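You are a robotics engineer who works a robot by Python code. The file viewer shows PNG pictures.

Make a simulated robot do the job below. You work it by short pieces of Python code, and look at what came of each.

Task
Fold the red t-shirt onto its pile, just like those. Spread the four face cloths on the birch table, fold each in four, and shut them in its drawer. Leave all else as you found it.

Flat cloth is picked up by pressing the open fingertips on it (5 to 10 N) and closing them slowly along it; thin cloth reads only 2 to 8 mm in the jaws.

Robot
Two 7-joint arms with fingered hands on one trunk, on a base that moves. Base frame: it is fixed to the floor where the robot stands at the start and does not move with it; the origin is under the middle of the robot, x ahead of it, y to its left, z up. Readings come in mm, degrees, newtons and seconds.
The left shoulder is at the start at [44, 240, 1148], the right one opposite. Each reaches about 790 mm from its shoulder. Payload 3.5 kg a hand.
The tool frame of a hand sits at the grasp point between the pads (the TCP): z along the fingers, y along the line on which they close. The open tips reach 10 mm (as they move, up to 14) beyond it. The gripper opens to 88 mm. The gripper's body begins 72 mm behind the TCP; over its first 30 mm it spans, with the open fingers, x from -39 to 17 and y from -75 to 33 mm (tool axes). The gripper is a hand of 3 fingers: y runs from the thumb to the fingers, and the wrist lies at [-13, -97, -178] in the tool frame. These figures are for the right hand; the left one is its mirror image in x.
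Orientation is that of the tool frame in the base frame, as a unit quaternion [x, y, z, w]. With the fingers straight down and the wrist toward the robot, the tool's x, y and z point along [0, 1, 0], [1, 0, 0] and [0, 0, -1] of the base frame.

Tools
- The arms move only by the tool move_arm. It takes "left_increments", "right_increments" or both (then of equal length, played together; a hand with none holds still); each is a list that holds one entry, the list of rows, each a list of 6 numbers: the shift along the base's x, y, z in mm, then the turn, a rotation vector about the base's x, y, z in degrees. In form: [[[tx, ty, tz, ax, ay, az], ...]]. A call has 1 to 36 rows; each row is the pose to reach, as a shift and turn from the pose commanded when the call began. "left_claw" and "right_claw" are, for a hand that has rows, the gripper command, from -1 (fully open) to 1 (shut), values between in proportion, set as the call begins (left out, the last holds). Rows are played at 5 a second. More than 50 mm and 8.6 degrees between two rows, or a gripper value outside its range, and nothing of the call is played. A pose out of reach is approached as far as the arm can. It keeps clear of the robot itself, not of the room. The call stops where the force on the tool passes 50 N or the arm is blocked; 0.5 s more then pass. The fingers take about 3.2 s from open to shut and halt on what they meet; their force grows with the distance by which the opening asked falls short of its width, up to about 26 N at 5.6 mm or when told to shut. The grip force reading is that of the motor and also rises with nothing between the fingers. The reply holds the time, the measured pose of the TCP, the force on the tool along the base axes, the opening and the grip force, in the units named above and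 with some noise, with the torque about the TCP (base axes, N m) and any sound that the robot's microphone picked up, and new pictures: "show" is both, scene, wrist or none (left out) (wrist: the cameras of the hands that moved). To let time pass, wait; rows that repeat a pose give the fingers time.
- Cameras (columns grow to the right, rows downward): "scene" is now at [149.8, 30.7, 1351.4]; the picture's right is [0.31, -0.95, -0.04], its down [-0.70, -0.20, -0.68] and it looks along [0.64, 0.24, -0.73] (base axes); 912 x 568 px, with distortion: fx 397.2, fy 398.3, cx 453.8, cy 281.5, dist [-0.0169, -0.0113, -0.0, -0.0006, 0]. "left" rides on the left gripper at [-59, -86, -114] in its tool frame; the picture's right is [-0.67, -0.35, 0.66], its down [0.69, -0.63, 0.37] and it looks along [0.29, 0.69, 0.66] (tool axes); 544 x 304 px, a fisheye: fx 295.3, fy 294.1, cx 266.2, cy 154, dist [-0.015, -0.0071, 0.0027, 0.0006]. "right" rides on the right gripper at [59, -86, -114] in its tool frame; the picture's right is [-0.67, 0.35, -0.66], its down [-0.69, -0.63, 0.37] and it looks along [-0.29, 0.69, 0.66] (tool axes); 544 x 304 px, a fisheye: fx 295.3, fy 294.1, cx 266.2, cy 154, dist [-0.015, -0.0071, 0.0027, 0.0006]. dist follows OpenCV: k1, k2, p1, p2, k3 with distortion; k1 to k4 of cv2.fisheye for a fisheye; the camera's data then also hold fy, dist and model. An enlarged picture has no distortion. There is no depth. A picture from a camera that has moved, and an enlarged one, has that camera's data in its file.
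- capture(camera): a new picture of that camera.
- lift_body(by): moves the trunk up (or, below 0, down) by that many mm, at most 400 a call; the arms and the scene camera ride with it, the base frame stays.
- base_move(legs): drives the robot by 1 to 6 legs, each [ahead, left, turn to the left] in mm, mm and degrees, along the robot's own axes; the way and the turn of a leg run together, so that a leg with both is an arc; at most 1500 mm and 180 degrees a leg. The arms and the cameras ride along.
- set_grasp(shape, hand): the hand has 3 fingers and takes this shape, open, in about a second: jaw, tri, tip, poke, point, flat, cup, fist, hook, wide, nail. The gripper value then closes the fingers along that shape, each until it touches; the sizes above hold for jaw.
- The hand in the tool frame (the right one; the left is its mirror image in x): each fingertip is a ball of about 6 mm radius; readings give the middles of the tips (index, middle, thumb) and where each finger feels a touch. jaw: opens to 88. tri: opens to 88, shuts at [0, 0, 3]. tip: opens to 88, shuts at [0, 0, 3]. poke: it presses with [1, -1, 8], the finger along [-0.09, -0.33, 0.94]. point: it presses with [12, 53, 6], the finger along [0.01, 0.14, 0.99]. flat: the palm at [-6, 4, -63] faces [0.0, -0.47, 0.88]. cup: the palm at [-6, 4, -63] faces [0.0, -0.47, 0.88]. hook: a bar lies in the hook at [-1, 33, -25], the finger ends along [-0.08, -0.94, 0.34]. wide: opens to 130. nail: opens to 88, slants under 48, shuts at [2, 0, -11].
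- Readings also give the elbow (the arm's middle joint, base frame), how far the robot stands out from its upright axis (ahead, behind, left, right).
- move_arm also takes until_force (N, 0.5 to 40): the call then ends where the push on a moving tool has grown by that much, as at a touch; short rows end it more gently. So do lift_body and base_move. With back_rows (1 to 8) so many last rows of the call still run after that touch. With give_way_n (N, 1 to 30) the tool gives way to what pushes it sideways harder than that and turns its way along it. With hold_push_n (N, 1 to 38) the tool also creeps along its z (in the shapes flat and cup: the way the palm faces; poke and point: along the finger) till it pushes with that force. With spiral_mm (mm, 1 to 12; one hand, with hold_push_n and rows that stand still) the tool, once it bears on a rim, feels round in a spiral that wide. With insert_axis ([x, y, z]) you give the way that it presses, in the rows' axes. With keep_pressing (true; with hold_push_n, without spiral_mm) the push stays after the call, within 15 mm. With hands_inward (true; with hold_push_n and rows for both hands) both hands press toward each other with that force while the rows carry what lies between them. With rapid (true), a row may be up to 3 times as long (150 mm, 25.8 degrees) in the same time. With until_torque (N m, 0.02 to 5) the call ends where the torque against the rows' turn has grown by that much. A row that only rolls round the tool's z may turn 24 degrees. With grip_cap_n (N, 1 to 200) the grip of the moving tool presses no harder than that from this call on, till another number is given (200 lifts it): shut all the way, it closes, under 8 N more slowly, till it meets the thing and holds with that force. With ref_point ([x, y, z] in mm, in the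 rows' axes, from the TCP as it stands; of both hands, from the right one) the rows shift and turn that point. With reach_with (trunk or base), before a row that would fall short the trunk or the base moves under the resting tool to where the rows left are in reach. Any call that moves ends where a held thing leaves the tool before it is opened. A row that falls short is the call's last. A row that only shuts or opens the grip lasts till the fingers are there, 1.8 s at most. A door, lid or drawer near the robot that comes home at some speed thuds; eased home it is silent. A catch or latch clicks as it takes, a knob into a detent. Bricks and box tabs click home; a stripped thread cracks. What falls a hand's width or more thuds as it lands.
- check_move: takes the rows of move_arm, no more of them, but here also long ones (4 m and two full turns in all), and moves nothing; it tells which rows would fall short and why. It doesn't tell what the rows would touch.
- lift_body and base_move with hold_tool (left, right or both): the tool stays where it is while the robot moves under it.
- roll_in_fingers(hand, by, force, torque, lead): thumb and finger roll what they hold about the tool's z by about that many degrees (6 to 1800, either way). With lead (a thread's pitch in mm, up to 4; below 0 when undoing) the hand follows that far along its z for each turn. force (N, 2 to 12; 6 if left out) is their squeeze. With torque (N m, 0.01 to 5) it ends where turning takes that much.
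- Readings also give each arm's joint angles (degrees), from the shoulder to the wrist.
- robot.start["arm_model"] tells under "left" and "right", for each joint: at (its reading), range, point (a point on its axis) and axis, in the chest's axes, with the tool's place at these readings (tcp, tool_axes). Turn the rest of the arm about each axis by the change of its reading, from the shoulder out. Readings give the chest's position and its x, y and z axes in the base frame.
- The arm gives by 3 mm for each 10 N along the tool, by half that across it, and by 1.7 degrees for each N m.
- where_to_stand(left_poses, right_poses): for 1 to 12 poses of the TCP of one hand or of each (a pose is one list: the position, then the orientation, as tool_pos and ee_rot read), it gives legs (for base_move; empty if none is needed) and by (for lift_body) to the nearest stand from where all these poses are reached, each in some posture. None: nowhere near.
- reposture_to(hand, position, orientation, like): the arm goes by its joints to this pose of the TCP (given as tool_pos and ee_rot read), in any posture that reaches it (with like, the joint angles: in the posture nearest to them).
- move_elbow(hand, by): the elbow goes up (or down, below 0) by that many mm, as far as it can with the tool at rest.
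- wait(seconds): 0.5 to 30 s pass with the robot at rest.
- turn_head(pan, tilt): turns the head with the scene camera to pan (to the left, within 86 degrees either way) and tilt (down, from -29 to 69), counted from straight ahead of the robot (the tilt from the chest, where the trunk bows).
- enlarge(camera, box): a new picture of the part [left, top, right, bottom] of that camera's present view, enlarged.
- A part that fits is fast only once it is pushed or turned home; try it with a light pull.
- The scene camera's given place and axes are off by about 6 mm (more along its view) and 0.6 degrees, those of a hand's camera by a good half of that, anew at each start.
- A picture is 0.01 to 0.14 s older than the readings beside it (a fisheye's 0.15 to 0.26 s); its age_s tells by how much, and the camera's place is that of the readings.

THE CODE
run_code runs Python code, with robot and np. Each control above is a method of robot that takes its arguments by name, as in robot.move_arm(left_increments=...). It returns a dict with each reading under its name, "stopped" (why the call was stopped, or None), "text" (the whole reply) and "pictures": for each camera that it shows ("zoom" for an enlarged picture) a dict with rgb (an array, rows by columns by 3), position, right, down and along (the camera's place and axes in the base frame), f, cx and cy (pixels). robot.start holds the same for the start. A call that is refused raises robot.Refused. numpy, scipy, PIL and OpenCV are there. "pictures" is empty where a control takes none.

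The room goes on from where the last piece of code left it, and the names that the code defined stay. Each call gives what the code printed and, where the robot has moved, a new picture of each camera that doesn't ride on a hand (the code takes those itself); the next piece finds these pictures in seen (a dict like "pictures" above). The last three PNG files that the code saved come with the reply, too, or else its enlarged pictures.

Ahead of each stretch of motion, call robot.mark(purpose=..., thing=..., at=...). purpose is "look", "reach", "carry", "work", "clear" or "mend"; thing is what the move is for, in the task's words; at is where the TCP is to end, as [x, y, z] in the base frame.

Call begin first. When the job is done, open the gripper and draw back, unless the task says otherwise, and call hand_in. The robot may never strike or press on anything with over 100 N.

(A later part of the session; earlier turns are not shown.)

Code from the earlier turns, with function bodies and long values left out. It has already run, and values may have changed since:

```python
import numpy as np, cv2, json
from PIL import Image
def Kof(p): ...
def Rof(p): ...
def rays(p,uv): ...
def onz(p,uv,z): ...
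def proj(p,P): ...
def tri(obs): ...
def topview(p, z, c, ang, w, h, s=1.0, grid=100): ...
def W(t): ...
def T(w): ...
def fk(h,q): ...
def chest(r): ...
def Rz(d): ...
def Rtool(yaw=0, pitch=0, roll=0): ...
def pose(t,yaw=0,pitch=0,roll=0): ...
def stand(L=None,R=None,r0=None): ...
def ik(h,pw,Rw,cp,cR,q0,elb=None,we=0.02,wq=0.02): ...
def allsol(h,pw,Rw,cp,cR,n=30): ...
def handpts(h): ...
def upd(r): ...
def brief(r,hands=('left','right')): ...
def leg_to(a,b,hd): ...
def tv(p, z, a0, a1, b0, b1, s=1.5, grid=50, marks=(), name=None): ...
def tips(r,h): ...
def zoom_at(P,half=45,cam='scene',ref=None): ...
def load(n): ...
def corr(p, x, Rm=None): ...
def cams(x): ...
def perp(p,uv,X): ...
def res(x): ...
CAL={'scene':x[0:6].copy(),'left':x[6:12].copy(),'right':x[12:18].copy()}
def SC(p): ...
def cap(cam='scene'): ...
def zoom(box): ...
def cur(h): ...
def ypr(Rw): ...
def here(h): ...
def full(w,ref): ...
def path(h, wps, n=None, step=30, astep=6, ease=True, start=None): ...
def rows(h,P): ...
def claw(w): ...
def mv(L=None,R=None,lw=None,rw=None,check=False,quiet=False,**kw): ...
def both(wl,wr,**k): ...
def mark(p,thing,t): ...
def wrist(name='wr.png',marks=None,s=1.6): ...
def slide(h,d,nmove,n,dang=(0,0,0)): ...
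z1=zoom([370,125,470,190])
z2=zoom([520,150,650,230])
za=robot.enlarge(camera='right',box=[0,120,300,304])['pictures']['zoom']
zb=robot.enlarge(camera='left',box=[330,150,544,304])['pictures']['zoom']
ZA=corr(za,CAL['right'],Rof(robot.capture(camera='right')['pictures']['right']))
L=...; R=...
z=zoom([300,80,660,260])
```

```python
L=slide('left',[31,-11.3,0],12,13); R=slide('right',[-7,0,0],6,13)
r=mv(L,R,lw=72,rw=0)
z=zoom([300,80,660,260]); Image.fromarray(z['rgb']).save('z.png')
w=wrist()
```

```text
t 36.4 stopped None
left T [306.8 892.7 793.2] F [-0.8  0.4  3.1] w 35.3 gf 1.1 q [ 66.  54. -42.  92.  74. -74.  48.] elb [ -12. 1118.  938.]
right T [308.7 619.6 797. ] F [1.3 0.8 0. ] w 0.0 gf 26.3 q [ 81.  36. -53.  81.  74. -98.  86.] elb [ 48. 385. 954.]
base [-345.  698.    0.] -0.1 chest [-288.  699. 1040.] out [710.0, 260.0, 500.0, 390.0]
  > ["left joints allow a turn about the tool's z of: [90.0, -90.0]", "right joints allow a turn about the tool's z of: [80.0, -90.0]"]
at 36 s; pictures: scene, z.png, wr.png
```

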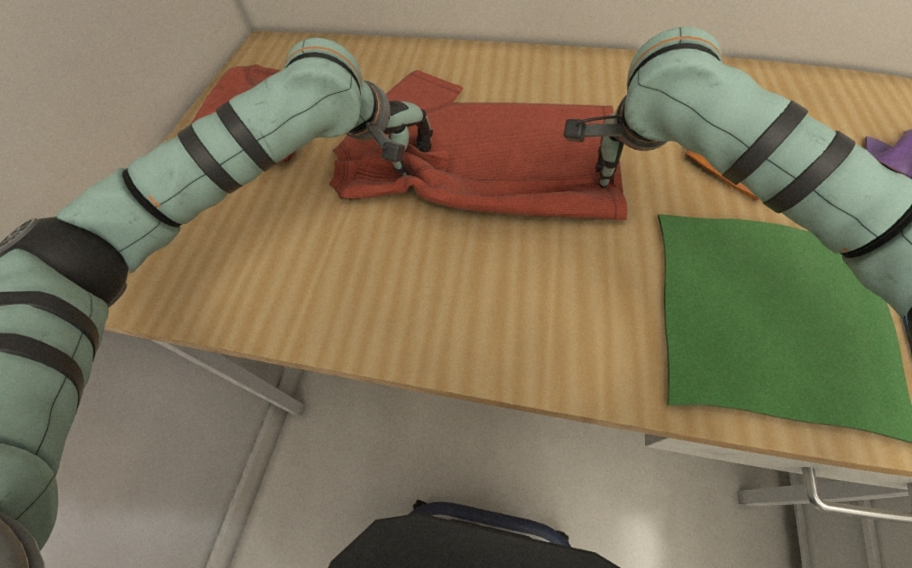

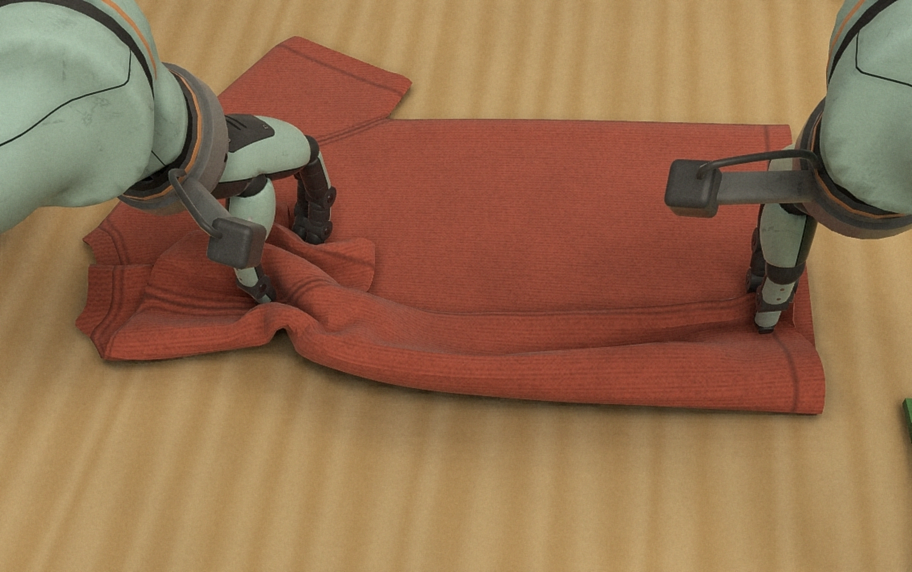

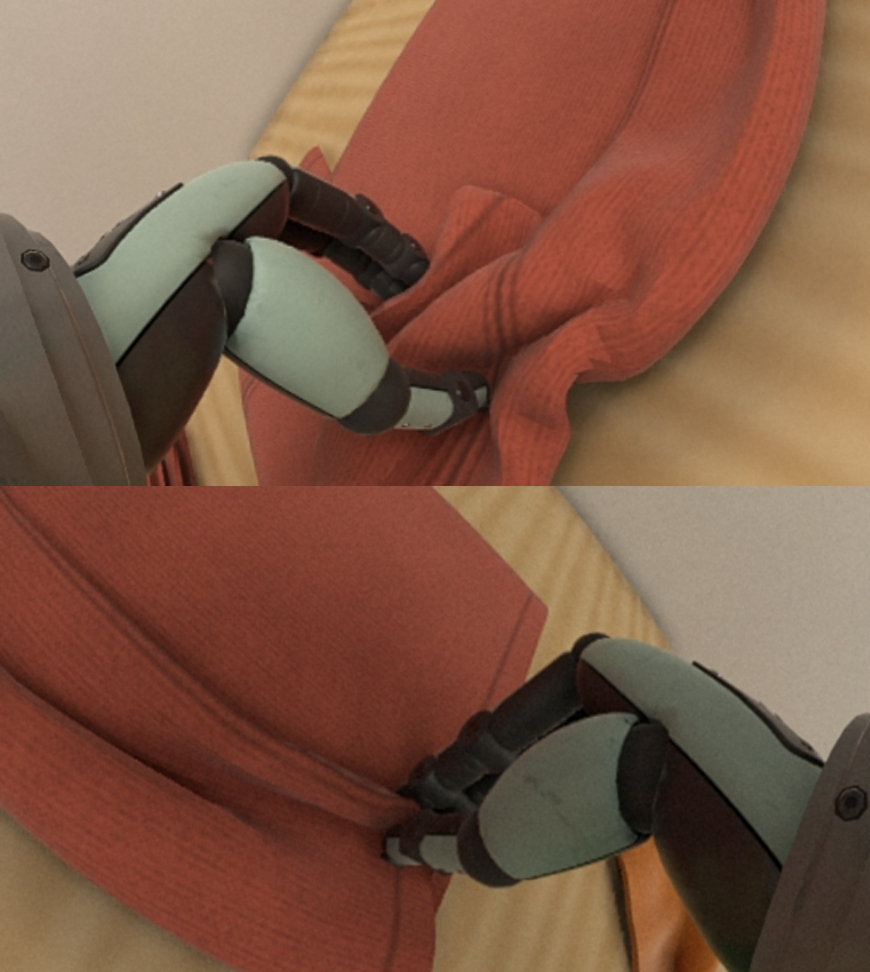

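```python
print(r['text'])
z=zoom([310,100,480,230]); Image.fromarray(z['rgb']).save('z.png')
tv(cap(),786,150,600,540,1100,1.6,name='t0.png',marks=[t[:2] for t in T(tips(r,'left'))]);
za=robot.enlarge(camera='left',box=[200,100,440,304])['pictures']['zoom']; Image.fromarray(za['rgb']).save('wz.png')
```

```text
time_s: 36.4
left_tool_pos: [772.6, 958.6, 793.2]
left_ee_rot: [0.688, 0.726, 0.013, 0.011]
left_contact_force: [-0.9, 0.0, 3.1]
left_ft_torque: [-0.07, 0.21, -0.02]
left_gripper_width: 35.3
left_finger_force: 1.1
left_shape: jaw
left_fingertips: [[-5.6, 19.1, 3.5], [8.8, 26.4, 2.8], [0.4, -24.7, 1.9]]
left_joint angles: [65.7, 54.0, -41.7, 92.4, 74.1, -74.3, 47.9]
left_elbow: [391.0, 1041.0, 938.0]
right_tool_pos: [881.1, 708.0, 797.0]
right_ee_rot: [0.552, 0.832, -0.045, -0.03]
right_contact_force: [0.9, 1.2, 0.0]
right_ft_torque: [0.0, 0.02, 0.07]
right_gripper_width: 0.0
right_finger_force: 26.3
right_shape: jaw
right_fingertips: [[5.5, 2.3, 4.5], [-8.9, 1.6, 5.6], [-0.3, -7.8, 4.2]]
right_joint angles: [81.4, 35.6, -53.1, 81.1, 74.4, -97.5, 86.3]
right_elbow: [733.0, 390.0, 954.0]
left joints allow a turn about the tool's z of: [90.0, -90.0]
right joints allow a turn about the tool's z of: [80.0, -90.0]
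trunk travel left (down, up): [-126.0, 328.0]
robot x, y, heading: [248.4, 524.7, 22.9]
stands out: [710.0, 260.0, 500.0, 390.0]
chest position: [300.4, 547.8, 1039.7]
chest axes: [[0.8835, 0.3729, -0.2836], [-0.389, 0.9212, -0.0005], [0.2611, 0.1107, 0.9589]]
head pan, tilt: [12.0, 44.0]
at 36 s; pictures: z.png, t0.png, wz.png
```

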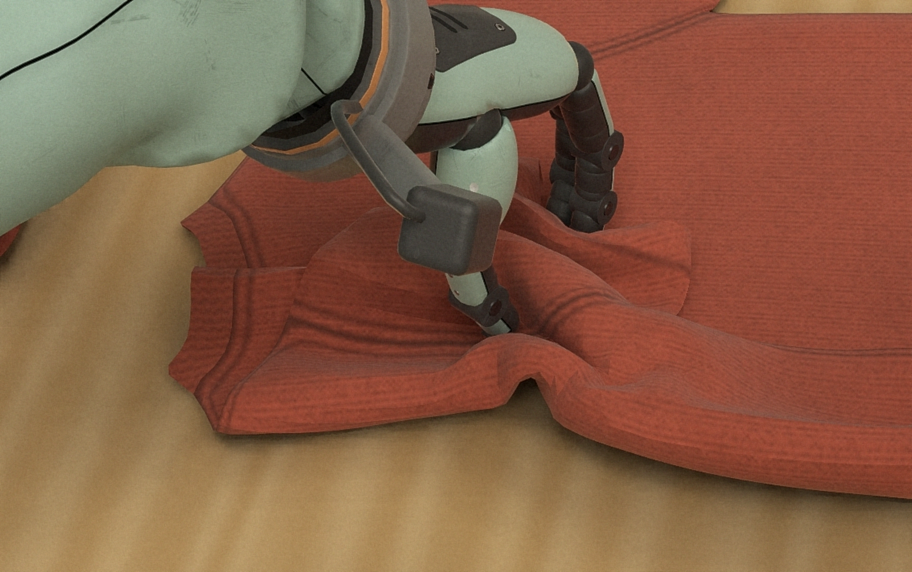

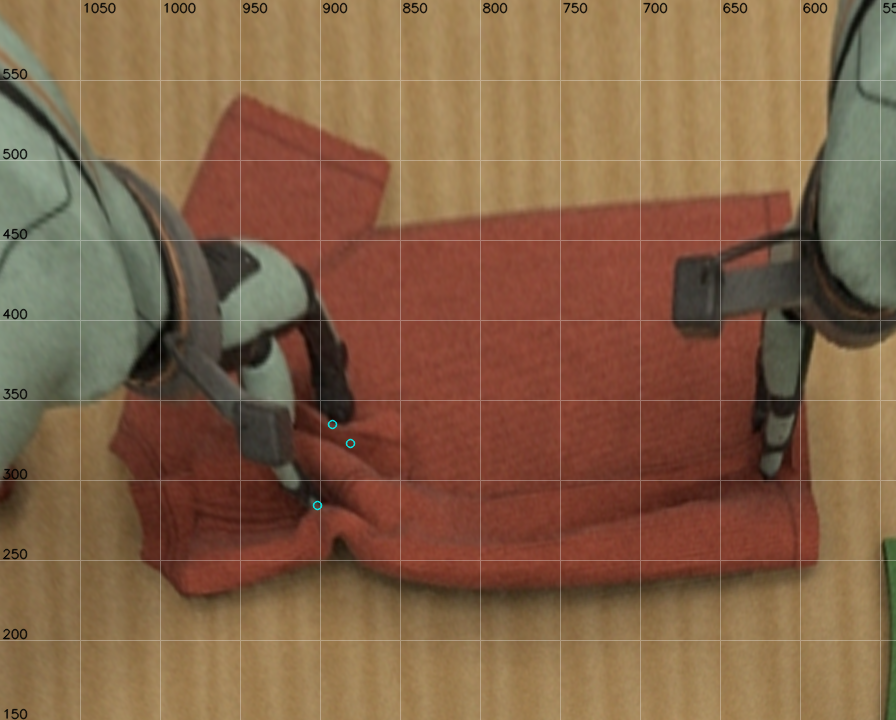

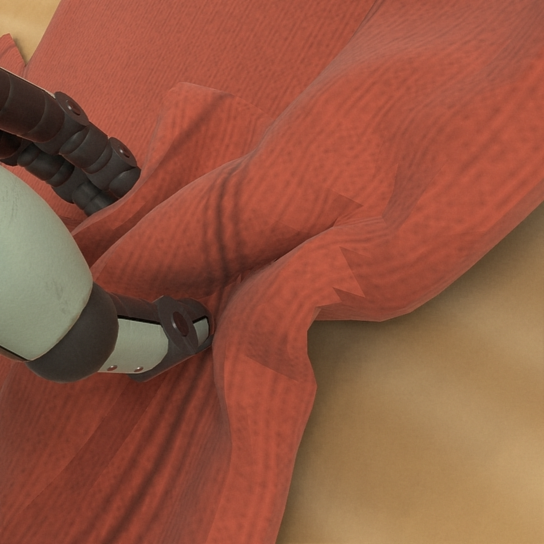

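```python
r=upd(robot.wait(seconds=0.5)); brief(r); print(r['left_fingertips'])
```

```text
t 36.9 stopped None
left T [306.8 892.6 793.2] F [-0.8  0.4  3.1] w 35.3 gf 0.7 q [ 66.  54. -42.  92.  74. -74.  48.] elb [ -12. 1118.  938.]
right T [308.8 619.7 796.9] F [ 1.4  0.7 -0.1] w 0.0 gf 26.0 q [ 81.  36. -53.  81.  74. -98.  86.] elb [ 48. 385. 954.]
base [-345.  698.    0.] -0.1 chest [-288.  699. 1040.] out [710.0, 260.0, 500.0, 390.0]
[[-5.6, 19.1, 3.5], [8.8, 26.4, 2.8], [0.4, -24.7, 1.9]]
at 37 s; pictures: scene
```

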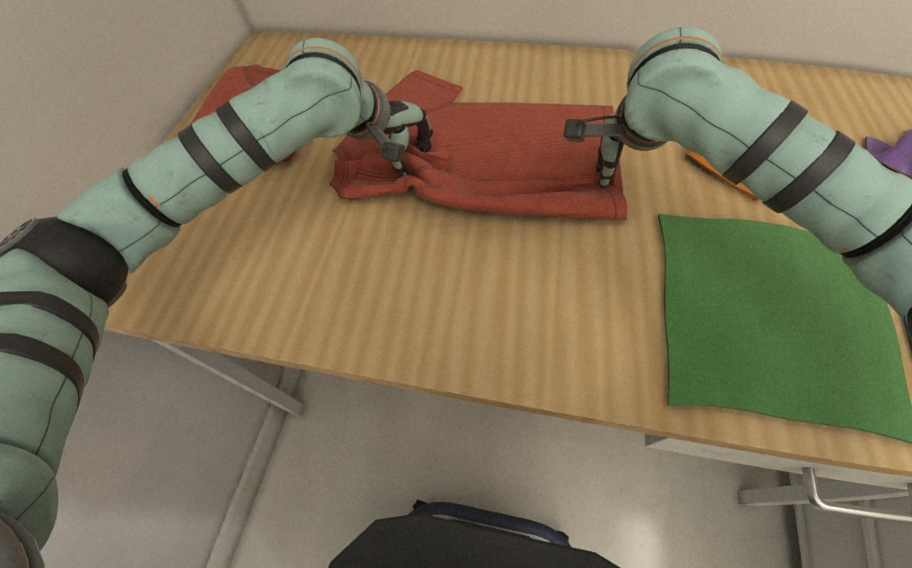

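```python
mark('mend','the red t-shirt (bunched shoulder)',[307,893,850])
r=mv(path('left',[[307,893,850]],n=6),lw=40)
z=zoom([300,60,660,260]); Image.fromarray(z['rgb']).save('z.png')
tv(cap(),786,150,600,540,1100,1.6,name='t0.png',marks=[t[:2] for t in T(tips(r,'left'))]);
w=wrist()
```

```text
t 38.5 stopped None
left T [307.6 892.8 849.1] F [ 0.4  0.4 -1.3] w 39.4 gf 0.1 q [ 71.  57. -40.  94.  81. -81.  50.] elb [  -4. 1121.  967.]
base [-345.  698.    0.] -0.1 chest [-288.  699. 1040.] out [710.0, 260.0, 500.0, 390.0]
  > ["left joints allow a turn about the tool's z of: [100.0, -90.0]"]
at 38 s; pictures: scene, z.png, t0.png, wr.png
```

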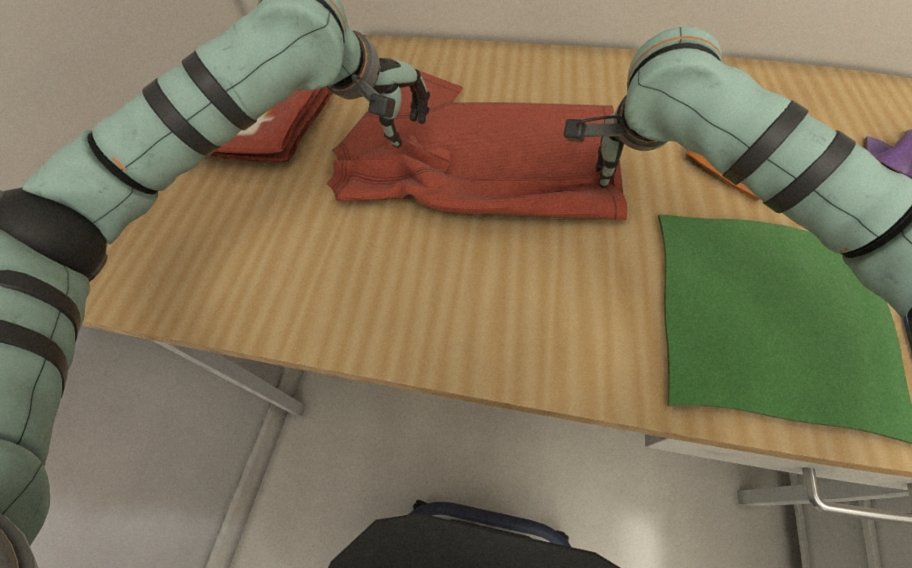

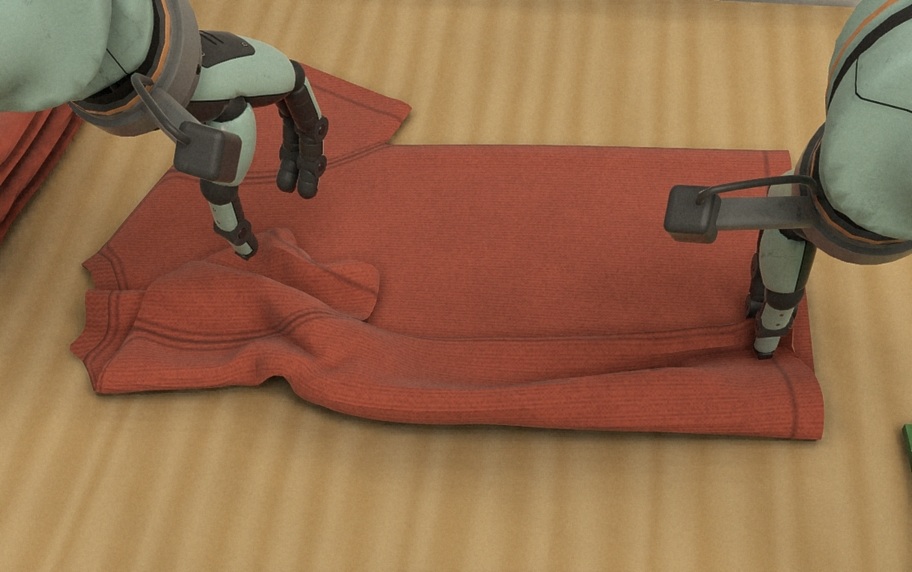

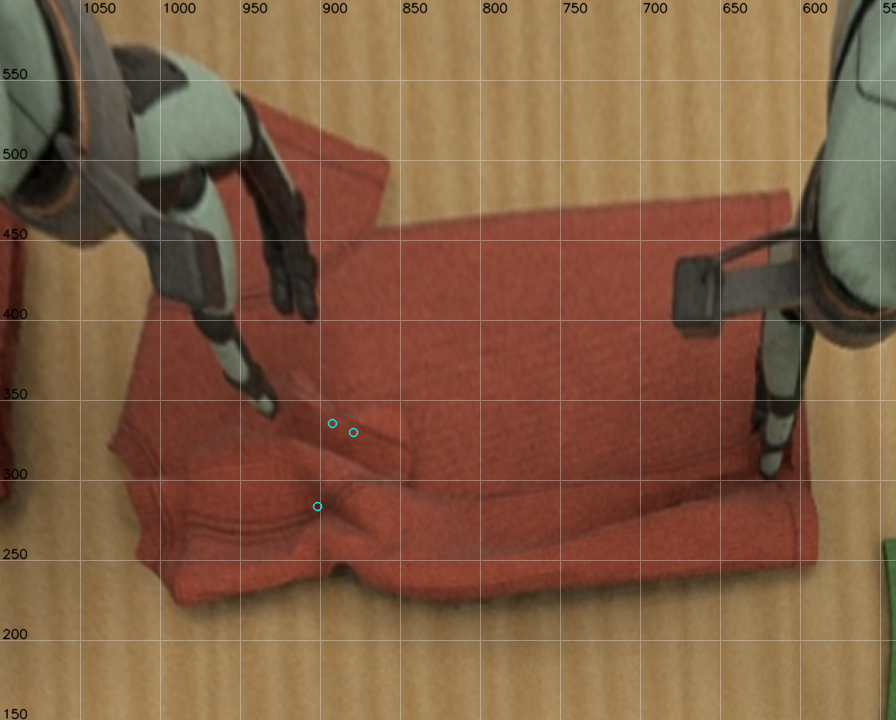

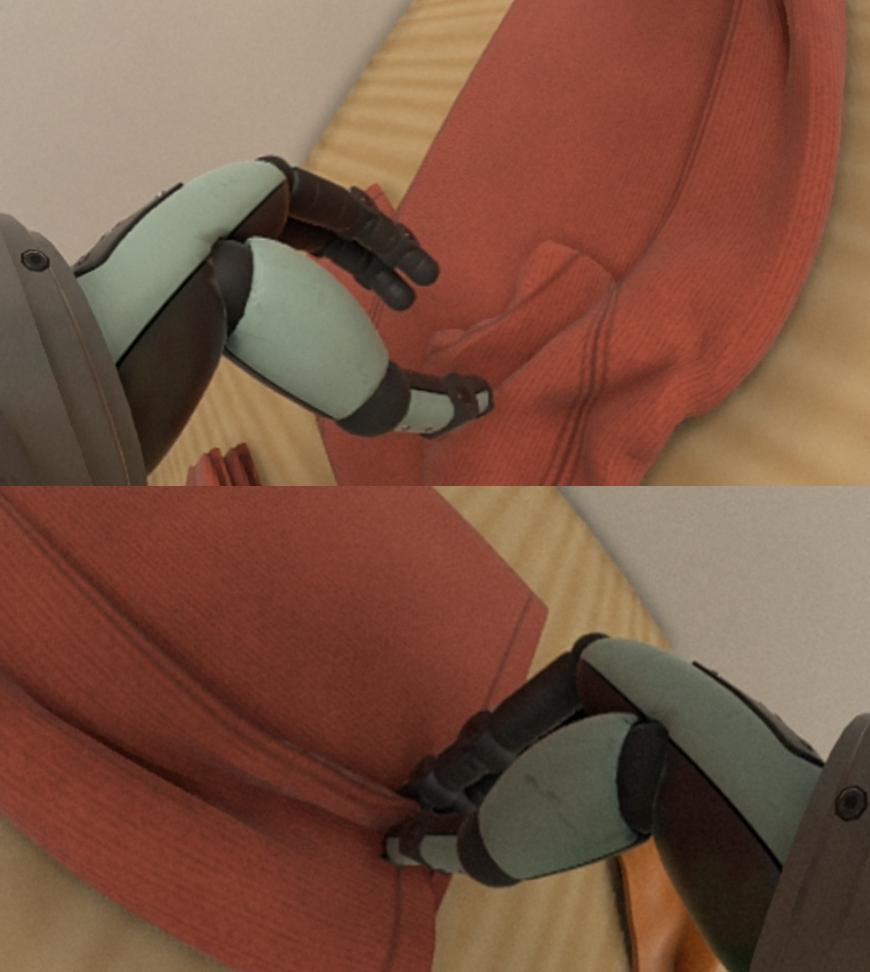

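```python
mark('mend','the red t-shirt (draw out the pleat, lay the hem corner again)',[205,975,793])
L,R=both([[265,945,840,-10,0,0],[244,960,815,-10,0,0],[243,962,794,-10,0,0]],[[298,620,815,0,-6,0],[262,622,836,0,-4,0],[222,624,842,0,0,0]],n=9)
mv(L,R,check=True)
r=mv(L,R,lw=14)
z=zoom([300,60,660,260]); Image.fromarray(z['rgb']).save('z.png')
w=wrist()
```

```text
every row is in reach
t 40.7 stopped None
left T [242.2 962.2 793.8] F [ 0.4 -0.2  1.3] w 14.8 gf 0.1 q [ 56.  69. -38. 109.  75. -76.  62.] elb [ -72. 1180.  961.]
right T [221.5 624.1 842.1] F [1.6 0.6 0.3] w 0.0 gf 26.3 q [  80.   44.  -55.  111.   80. -114.  111.] elb [ 37. 342. 968.]
base [-345.  698.    0.] -0.1 chest [-288.  699. 1040.] out [640.0, 260.0, 560.0, 420.0]
  > ["left joints allow a turn about the tool's z of: [130.0, -70.0]", "right joints allow a turn about the tool's z of: [40.0, -150.0]"]
at 41 s; pictures: scene, z.png, wr.png
```

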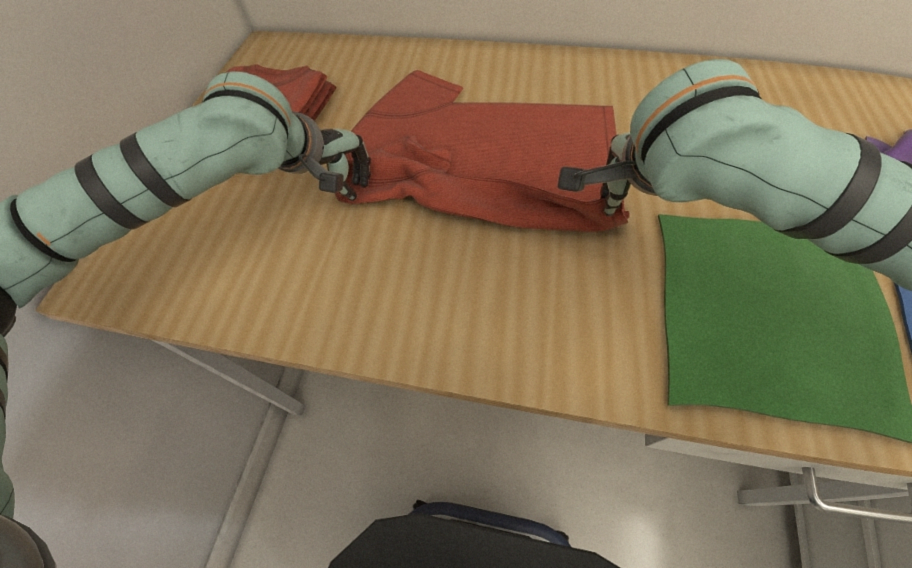

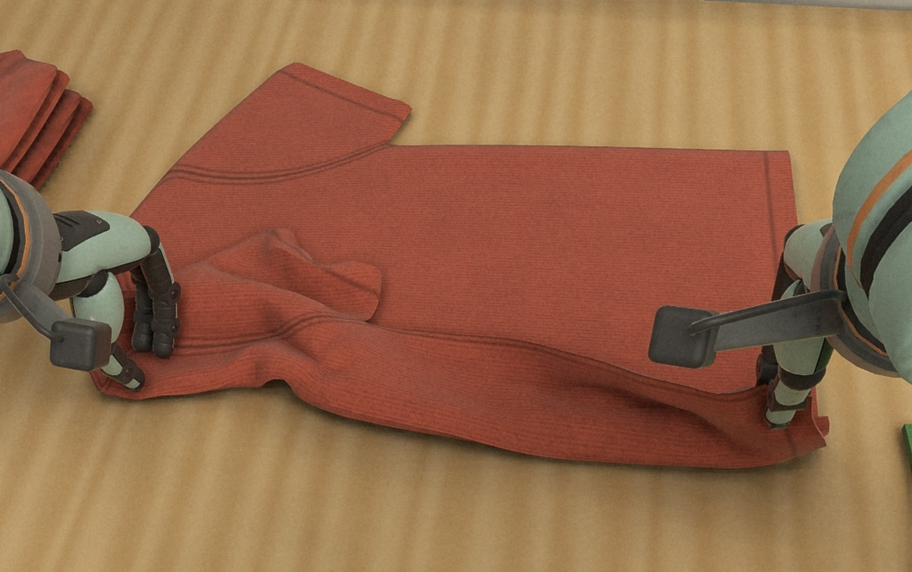

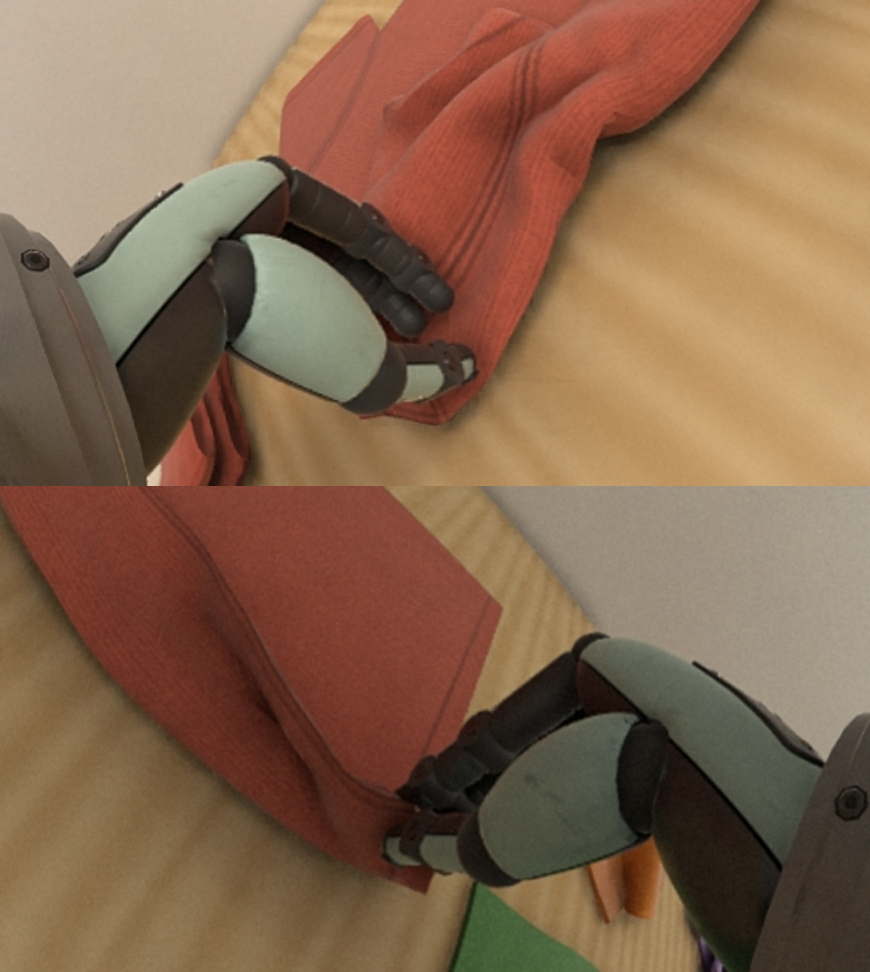

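```python
L,R=both([[203,976,793.3,-10,0,0]],[[245,625,830,0,-8,0],[275,626,800,0,-15,0]],n=8)
r=mv(L,R)
z=zoom([300,60,660,260]); Image.fromarray(z['rgb']).save('z.png')
tv(cap(),786,150,600,540,1100,1.6,name='t0.png',marks=[t[:2] for t in T(tips(r,'left'))]);
w=wrist()
```

```text
t 42.8 stopped None
left T [203.3 975.9 793.8] F [1.  1.  1.3] w 13.0 gf 0.1 q [ 49.  76. -36. 118.  74. -74.  66.] elb [-103. 1202.  977.]
right T [275.6 626.2 799.8] F [0.3 1.1 0. ] w 0.0 gf 25.9 q [  83.   36.  -53.   82.   87. -106.   90.] elb [ 50. 387. 961.]
base [-345.  698.    0.] -0.1 chest [-288.  699. 1040.] out [680.0, 260.0, 580.0, 380.0]
  > ["left joints allow a turn about the tool's z of: [130.0, -70.0]", "right joints allow a turn about the tool's z of: [80.0, -100.0]"]
at 43 s; pictures: scene, z.png, t0.png, wr.png
```

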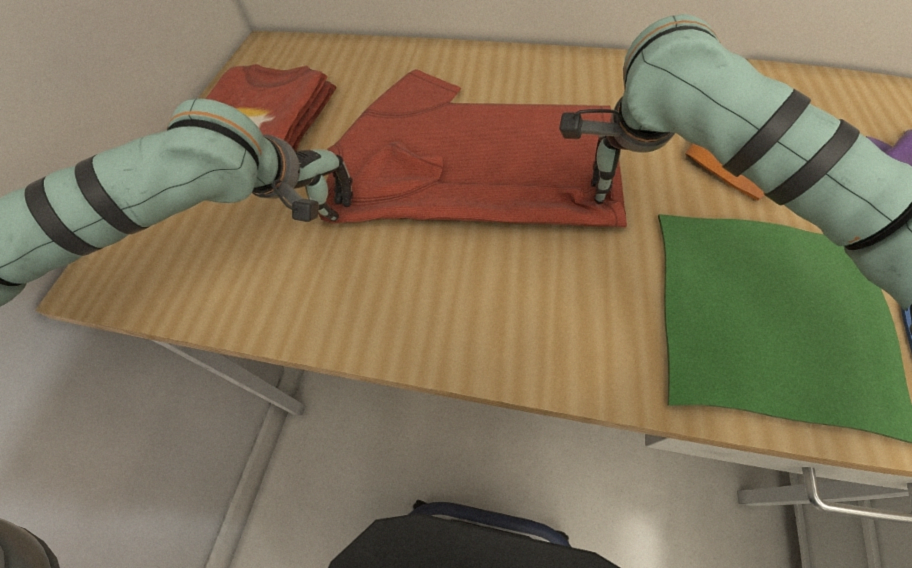

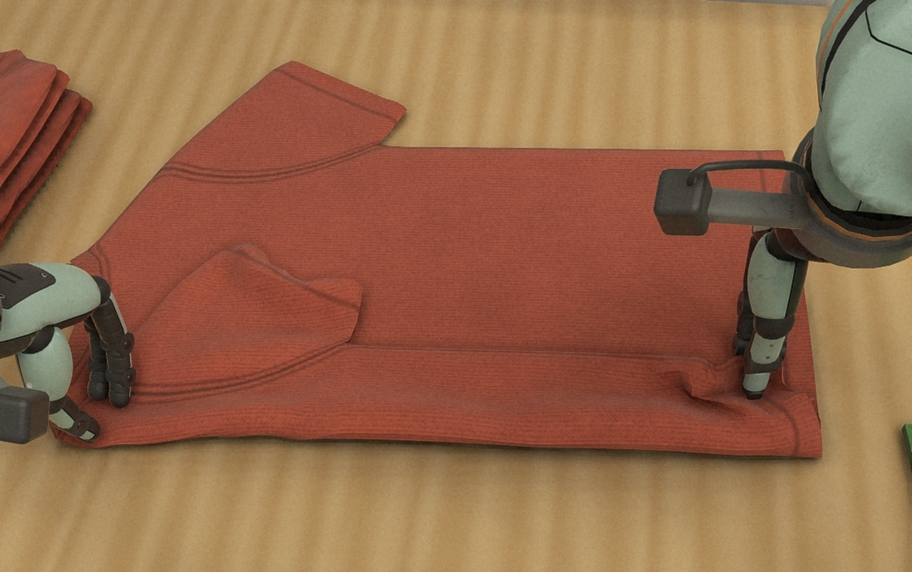

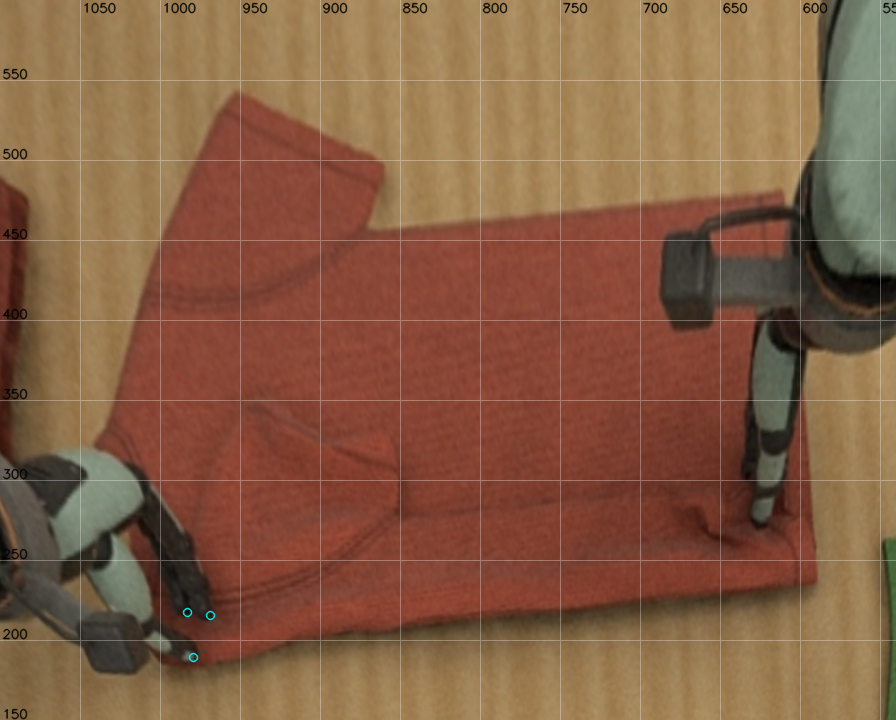

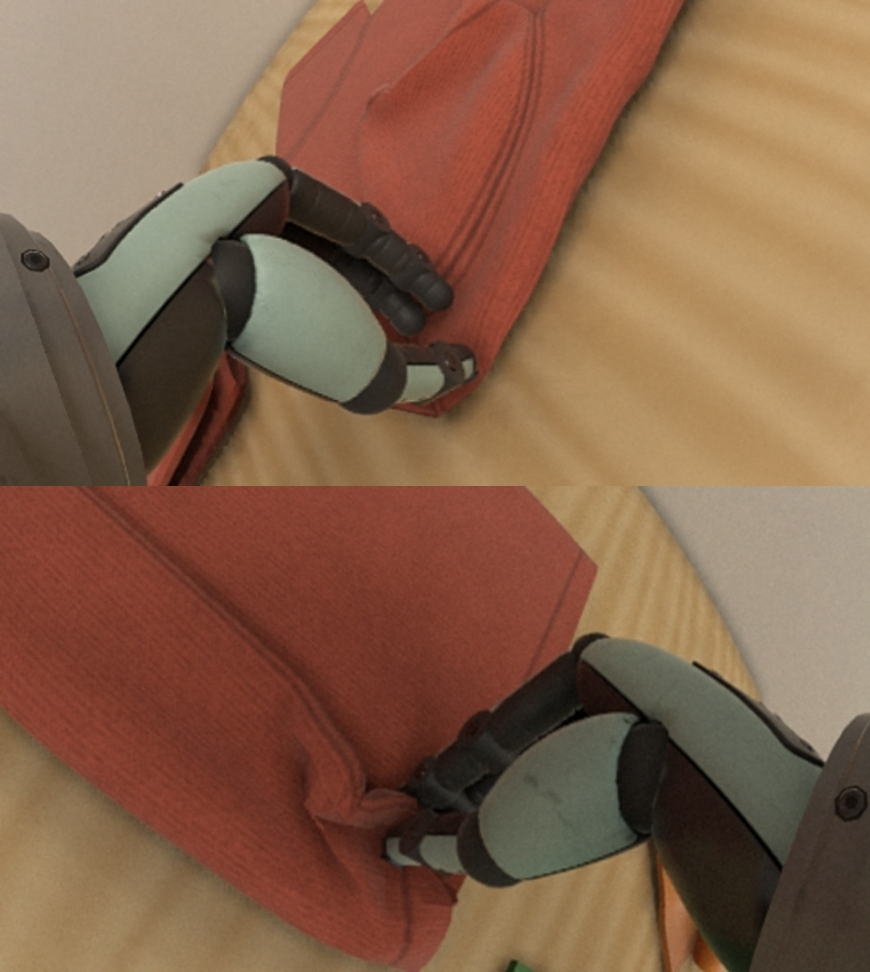

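```python
mark('clear','the red t-shirt (near side done)',[330,635,850])
r=mv(path('left',[[206,976,825]],n=3),path('right',[[270,616,800]],n=3),quiet=True)
L,R=both([[260,965,850,0,0,0],[380,950,860,5,0,0]],[[272,616,808,0,-15,0],[280,617,830,2,-10,0],[340,630,860,5,0,0]],n=10)
R[:3]=[[270,616,800,0,-15,0],[271,616,802,0,-15,0],[272,616,808,0,-15,0]]
R[3:]=path('right',[[285,618,835,2,-10,0],[340,630,860,5,0,0]],n=7,start=R[2])
r=mv(L,R,lw=28,rw=28)
p=cap()
for h in (300,700,800,900): print(h,T(onz(p,[[470,505]],h)).round())
z=zoom([300,60,660,260]); Image.fromarray(z['rgb']).save('z.png')
tv(p,786,150,600,540,1100,1.6,name='t0.png');
```

```text
> ["left joints allow a turn about the tool's z of: [120.0, -70.0]", "right joints allow a turn about the tool's z of: [90.0, -100.0]"]
t 46.4 stopped None
left T [380.1 949.7 860.2] F [ 0.5  0.6 -0.3] w 27.4 gf 0.1 q [ 80.  51. -43.  72.  75. -87.  64.] elb [  27. 1084.  987.]
right T [339.9 630.2 860. ] F [ 0.7  0.9 -0.9] w 29.9 gf 0.1 q [ 87.  35. -50.  78.  73. -95.  78.] elb [ 57. 394. 981.]
base [-345.  698.    0.] -0.1 chest [-287.  699. 1040.] out [780.0, 260.0, 460.0, 380.0]
  > ["left joints allow a turn about the tool's z of: [70.0, -70.0]", "right joints allow a turn about the tool's z of: [80.0, -80.0]"]
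300 [[-114.  745.  300.]]
700 [[-115.  736.  700.]]
800 [[-116.  733.  800.]]
900 [[-116.  731.  900.]]
at 46 s; pictures: scene, z.png, t0.png
```

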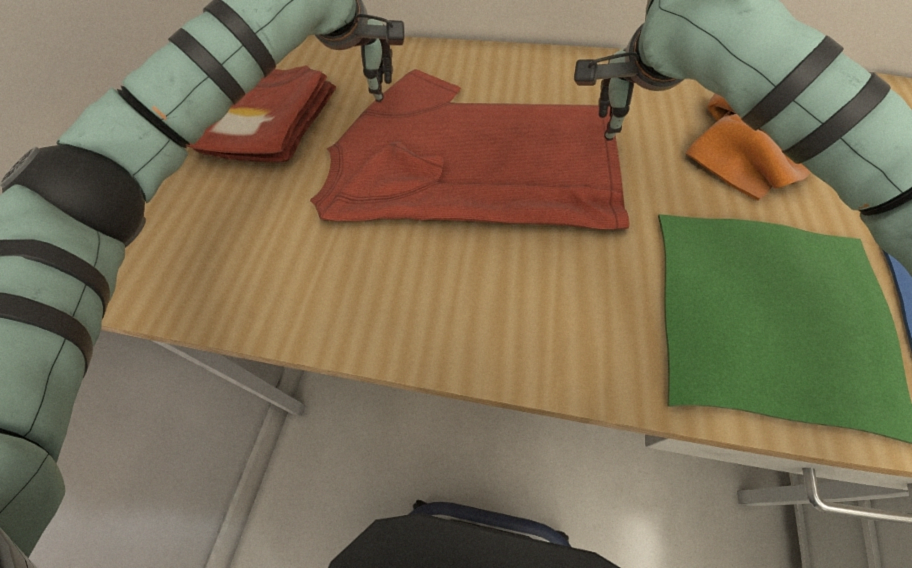

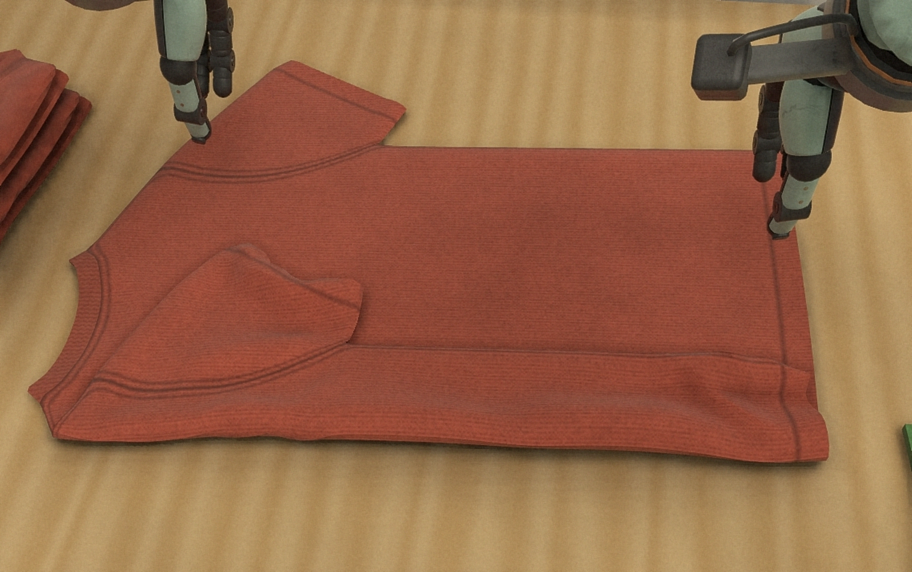

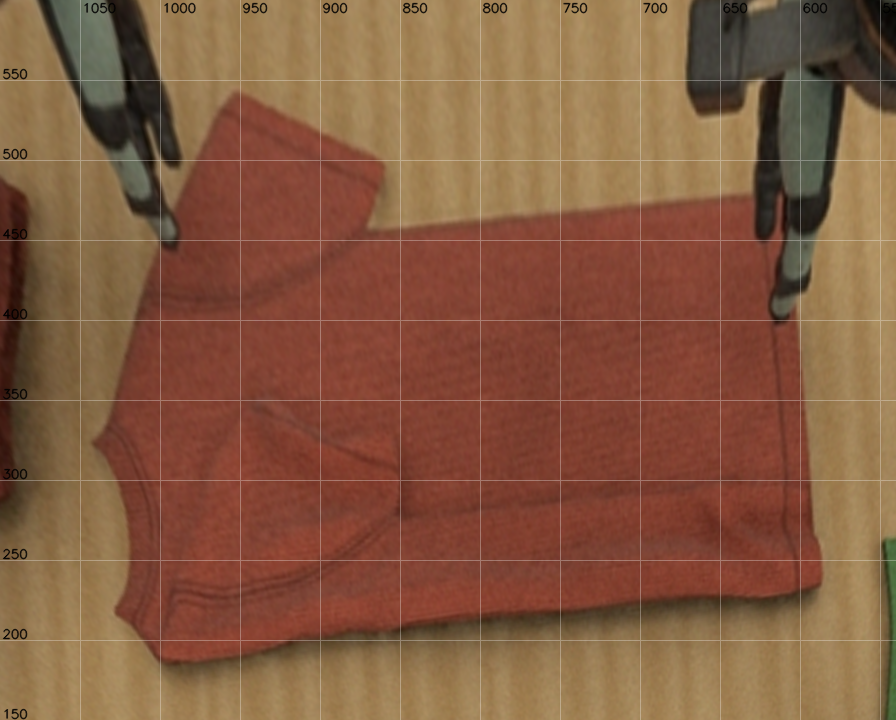

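```python
mv(np.array([[441,946,790,5,0,0],[160,915,800,5,15,0]]),np.array([[385,636,790,5,0,0],[290,625,800,5,15,0]]),check=True)
mark('reach','the red t-shirt (far sleeve and hem corner)',[516,946,791])
r=upd(robot.base_move(legs=[[75,0,0]])); brief(r)
p=cap(); tv(p,784,150,600,540,1100,1.6,name='t0.png');
w=wrist(marks=[[542,952,783],[498,862,783],[480,612,783],[456,868,783]])
```

```text
every row is in reach
t 48.1 stopped None
left T [454.  949.5 860.6] F [ 0.6 -0.5 -0.2] w 27.4 gf 0.0 q [ 80.  51. -43.  72.  75. -88.  65.] elb [ 101. 1084.  987.]
right T [413.7 630.1 860.4] F [ 0.7  0.1 -1.4] w 29.9 gf 0.0 q [ 87.  35. -50.  78.  73. -95.  78.] elb [131. 394. 981.]
base [-272.  698.    0.] -0.4 chest [-213.  699. 1040.] out [780.0, 240.0, 460.0, 380.0]
at 48 s; pictures: scene, t0.png, wr.png
```

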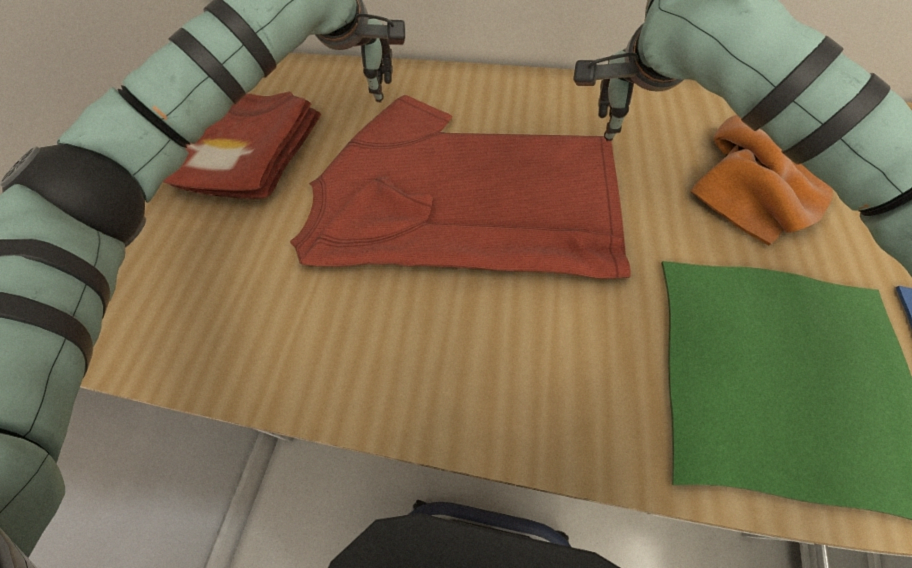

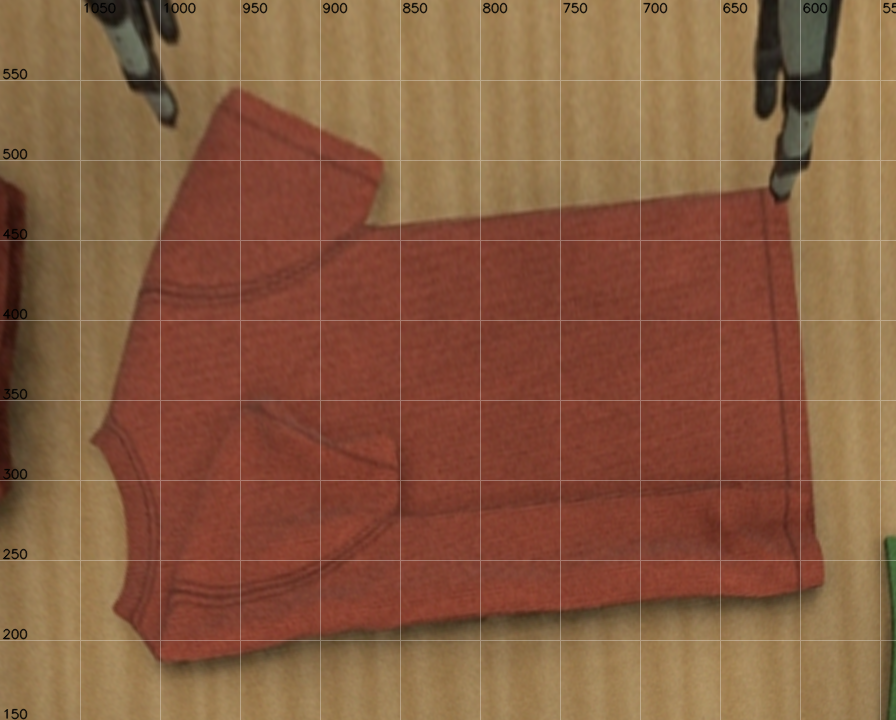

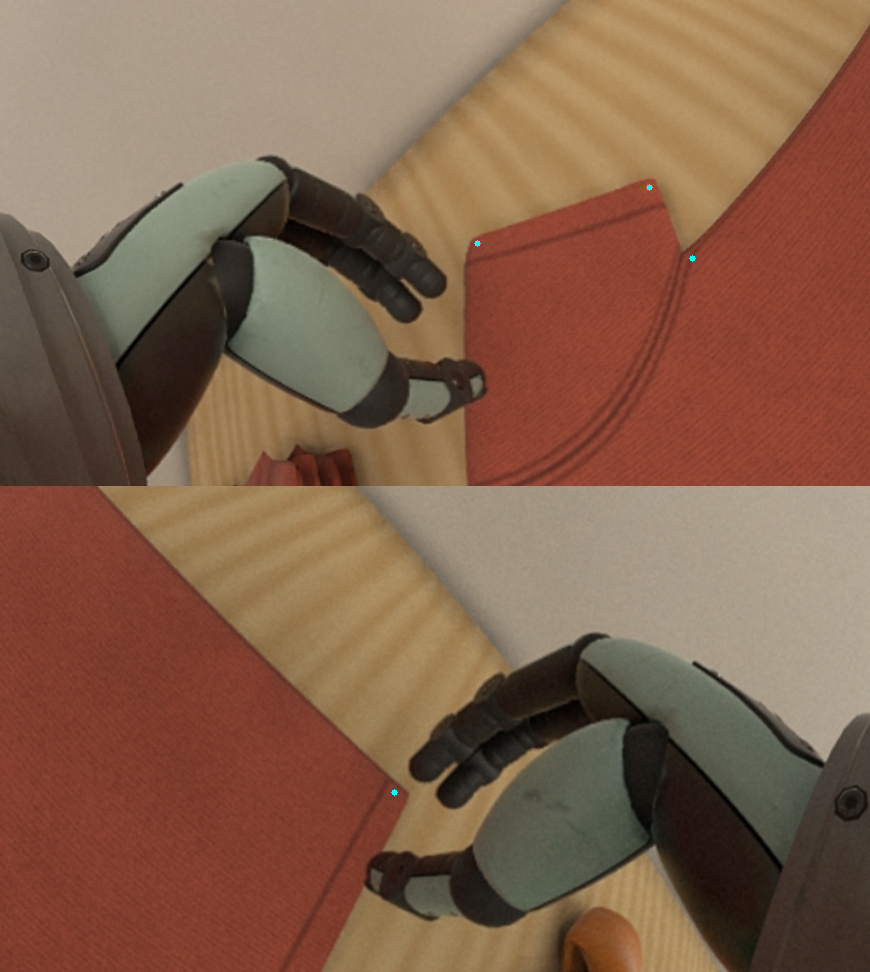

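```python
L,R=both([[505,948,830,5,0,0],[518,948,808,5,0,0],[518,948,795,5,0,0]],[[448,630,830,5,0,0],[456,630,808,5,0,0],[456,630,795,5,0,0]],n=7)
r=mv(L,R,quiet=True)
r=mv(np.array([here('left')]*3),np.array([here('right')]*3),hold_push_n=6)
print(r['left_fingertips'],r['right_fingertips'])
w=wrist('wr0.png')
```

```text
> ["left joints allow a turn about the tool's z of: [20.0, -30.0]", "right joints allow a turn about the tool's z of: [50.0, -50.0]"]
t 51.5 stopped None
left T [517.6 948.1 791.5] F [ 0.9 -1.4  3.8] w 27.7 gf 0.2 q [ 86.  34. -45.  36.  67. -66.  42.] elb [133. 999. 979.]
right T [456.1 629.9 790.8] F [0.8 2.2 5.3] w 29.7 gf 0.1 q [ 85.  28. -52.  60.  64. -79.  65.] elb [132. 429. 958.]
base [-272.  698.    0.] -0.4 chest [-214.  699. 1040.] out [840.0, 240.0, 370.0, 340.0]
  > ["left joints allow a turn about the tool's z of: [20.0, -30.0]", "right joints allow a turn about the tool's z of: [50.0, -50.0]"]
[[-5.4, 19.7, 3.1], [8.5, 19.8, 4.0], [-0.4, -20.8, 1.5]] [[4.2, 19.4, 3.1], [-8.9, 19.8, 2.9], [-0.1, -21.3, 2.4]]
at 52 s; pictures: scene, wr0.png
```

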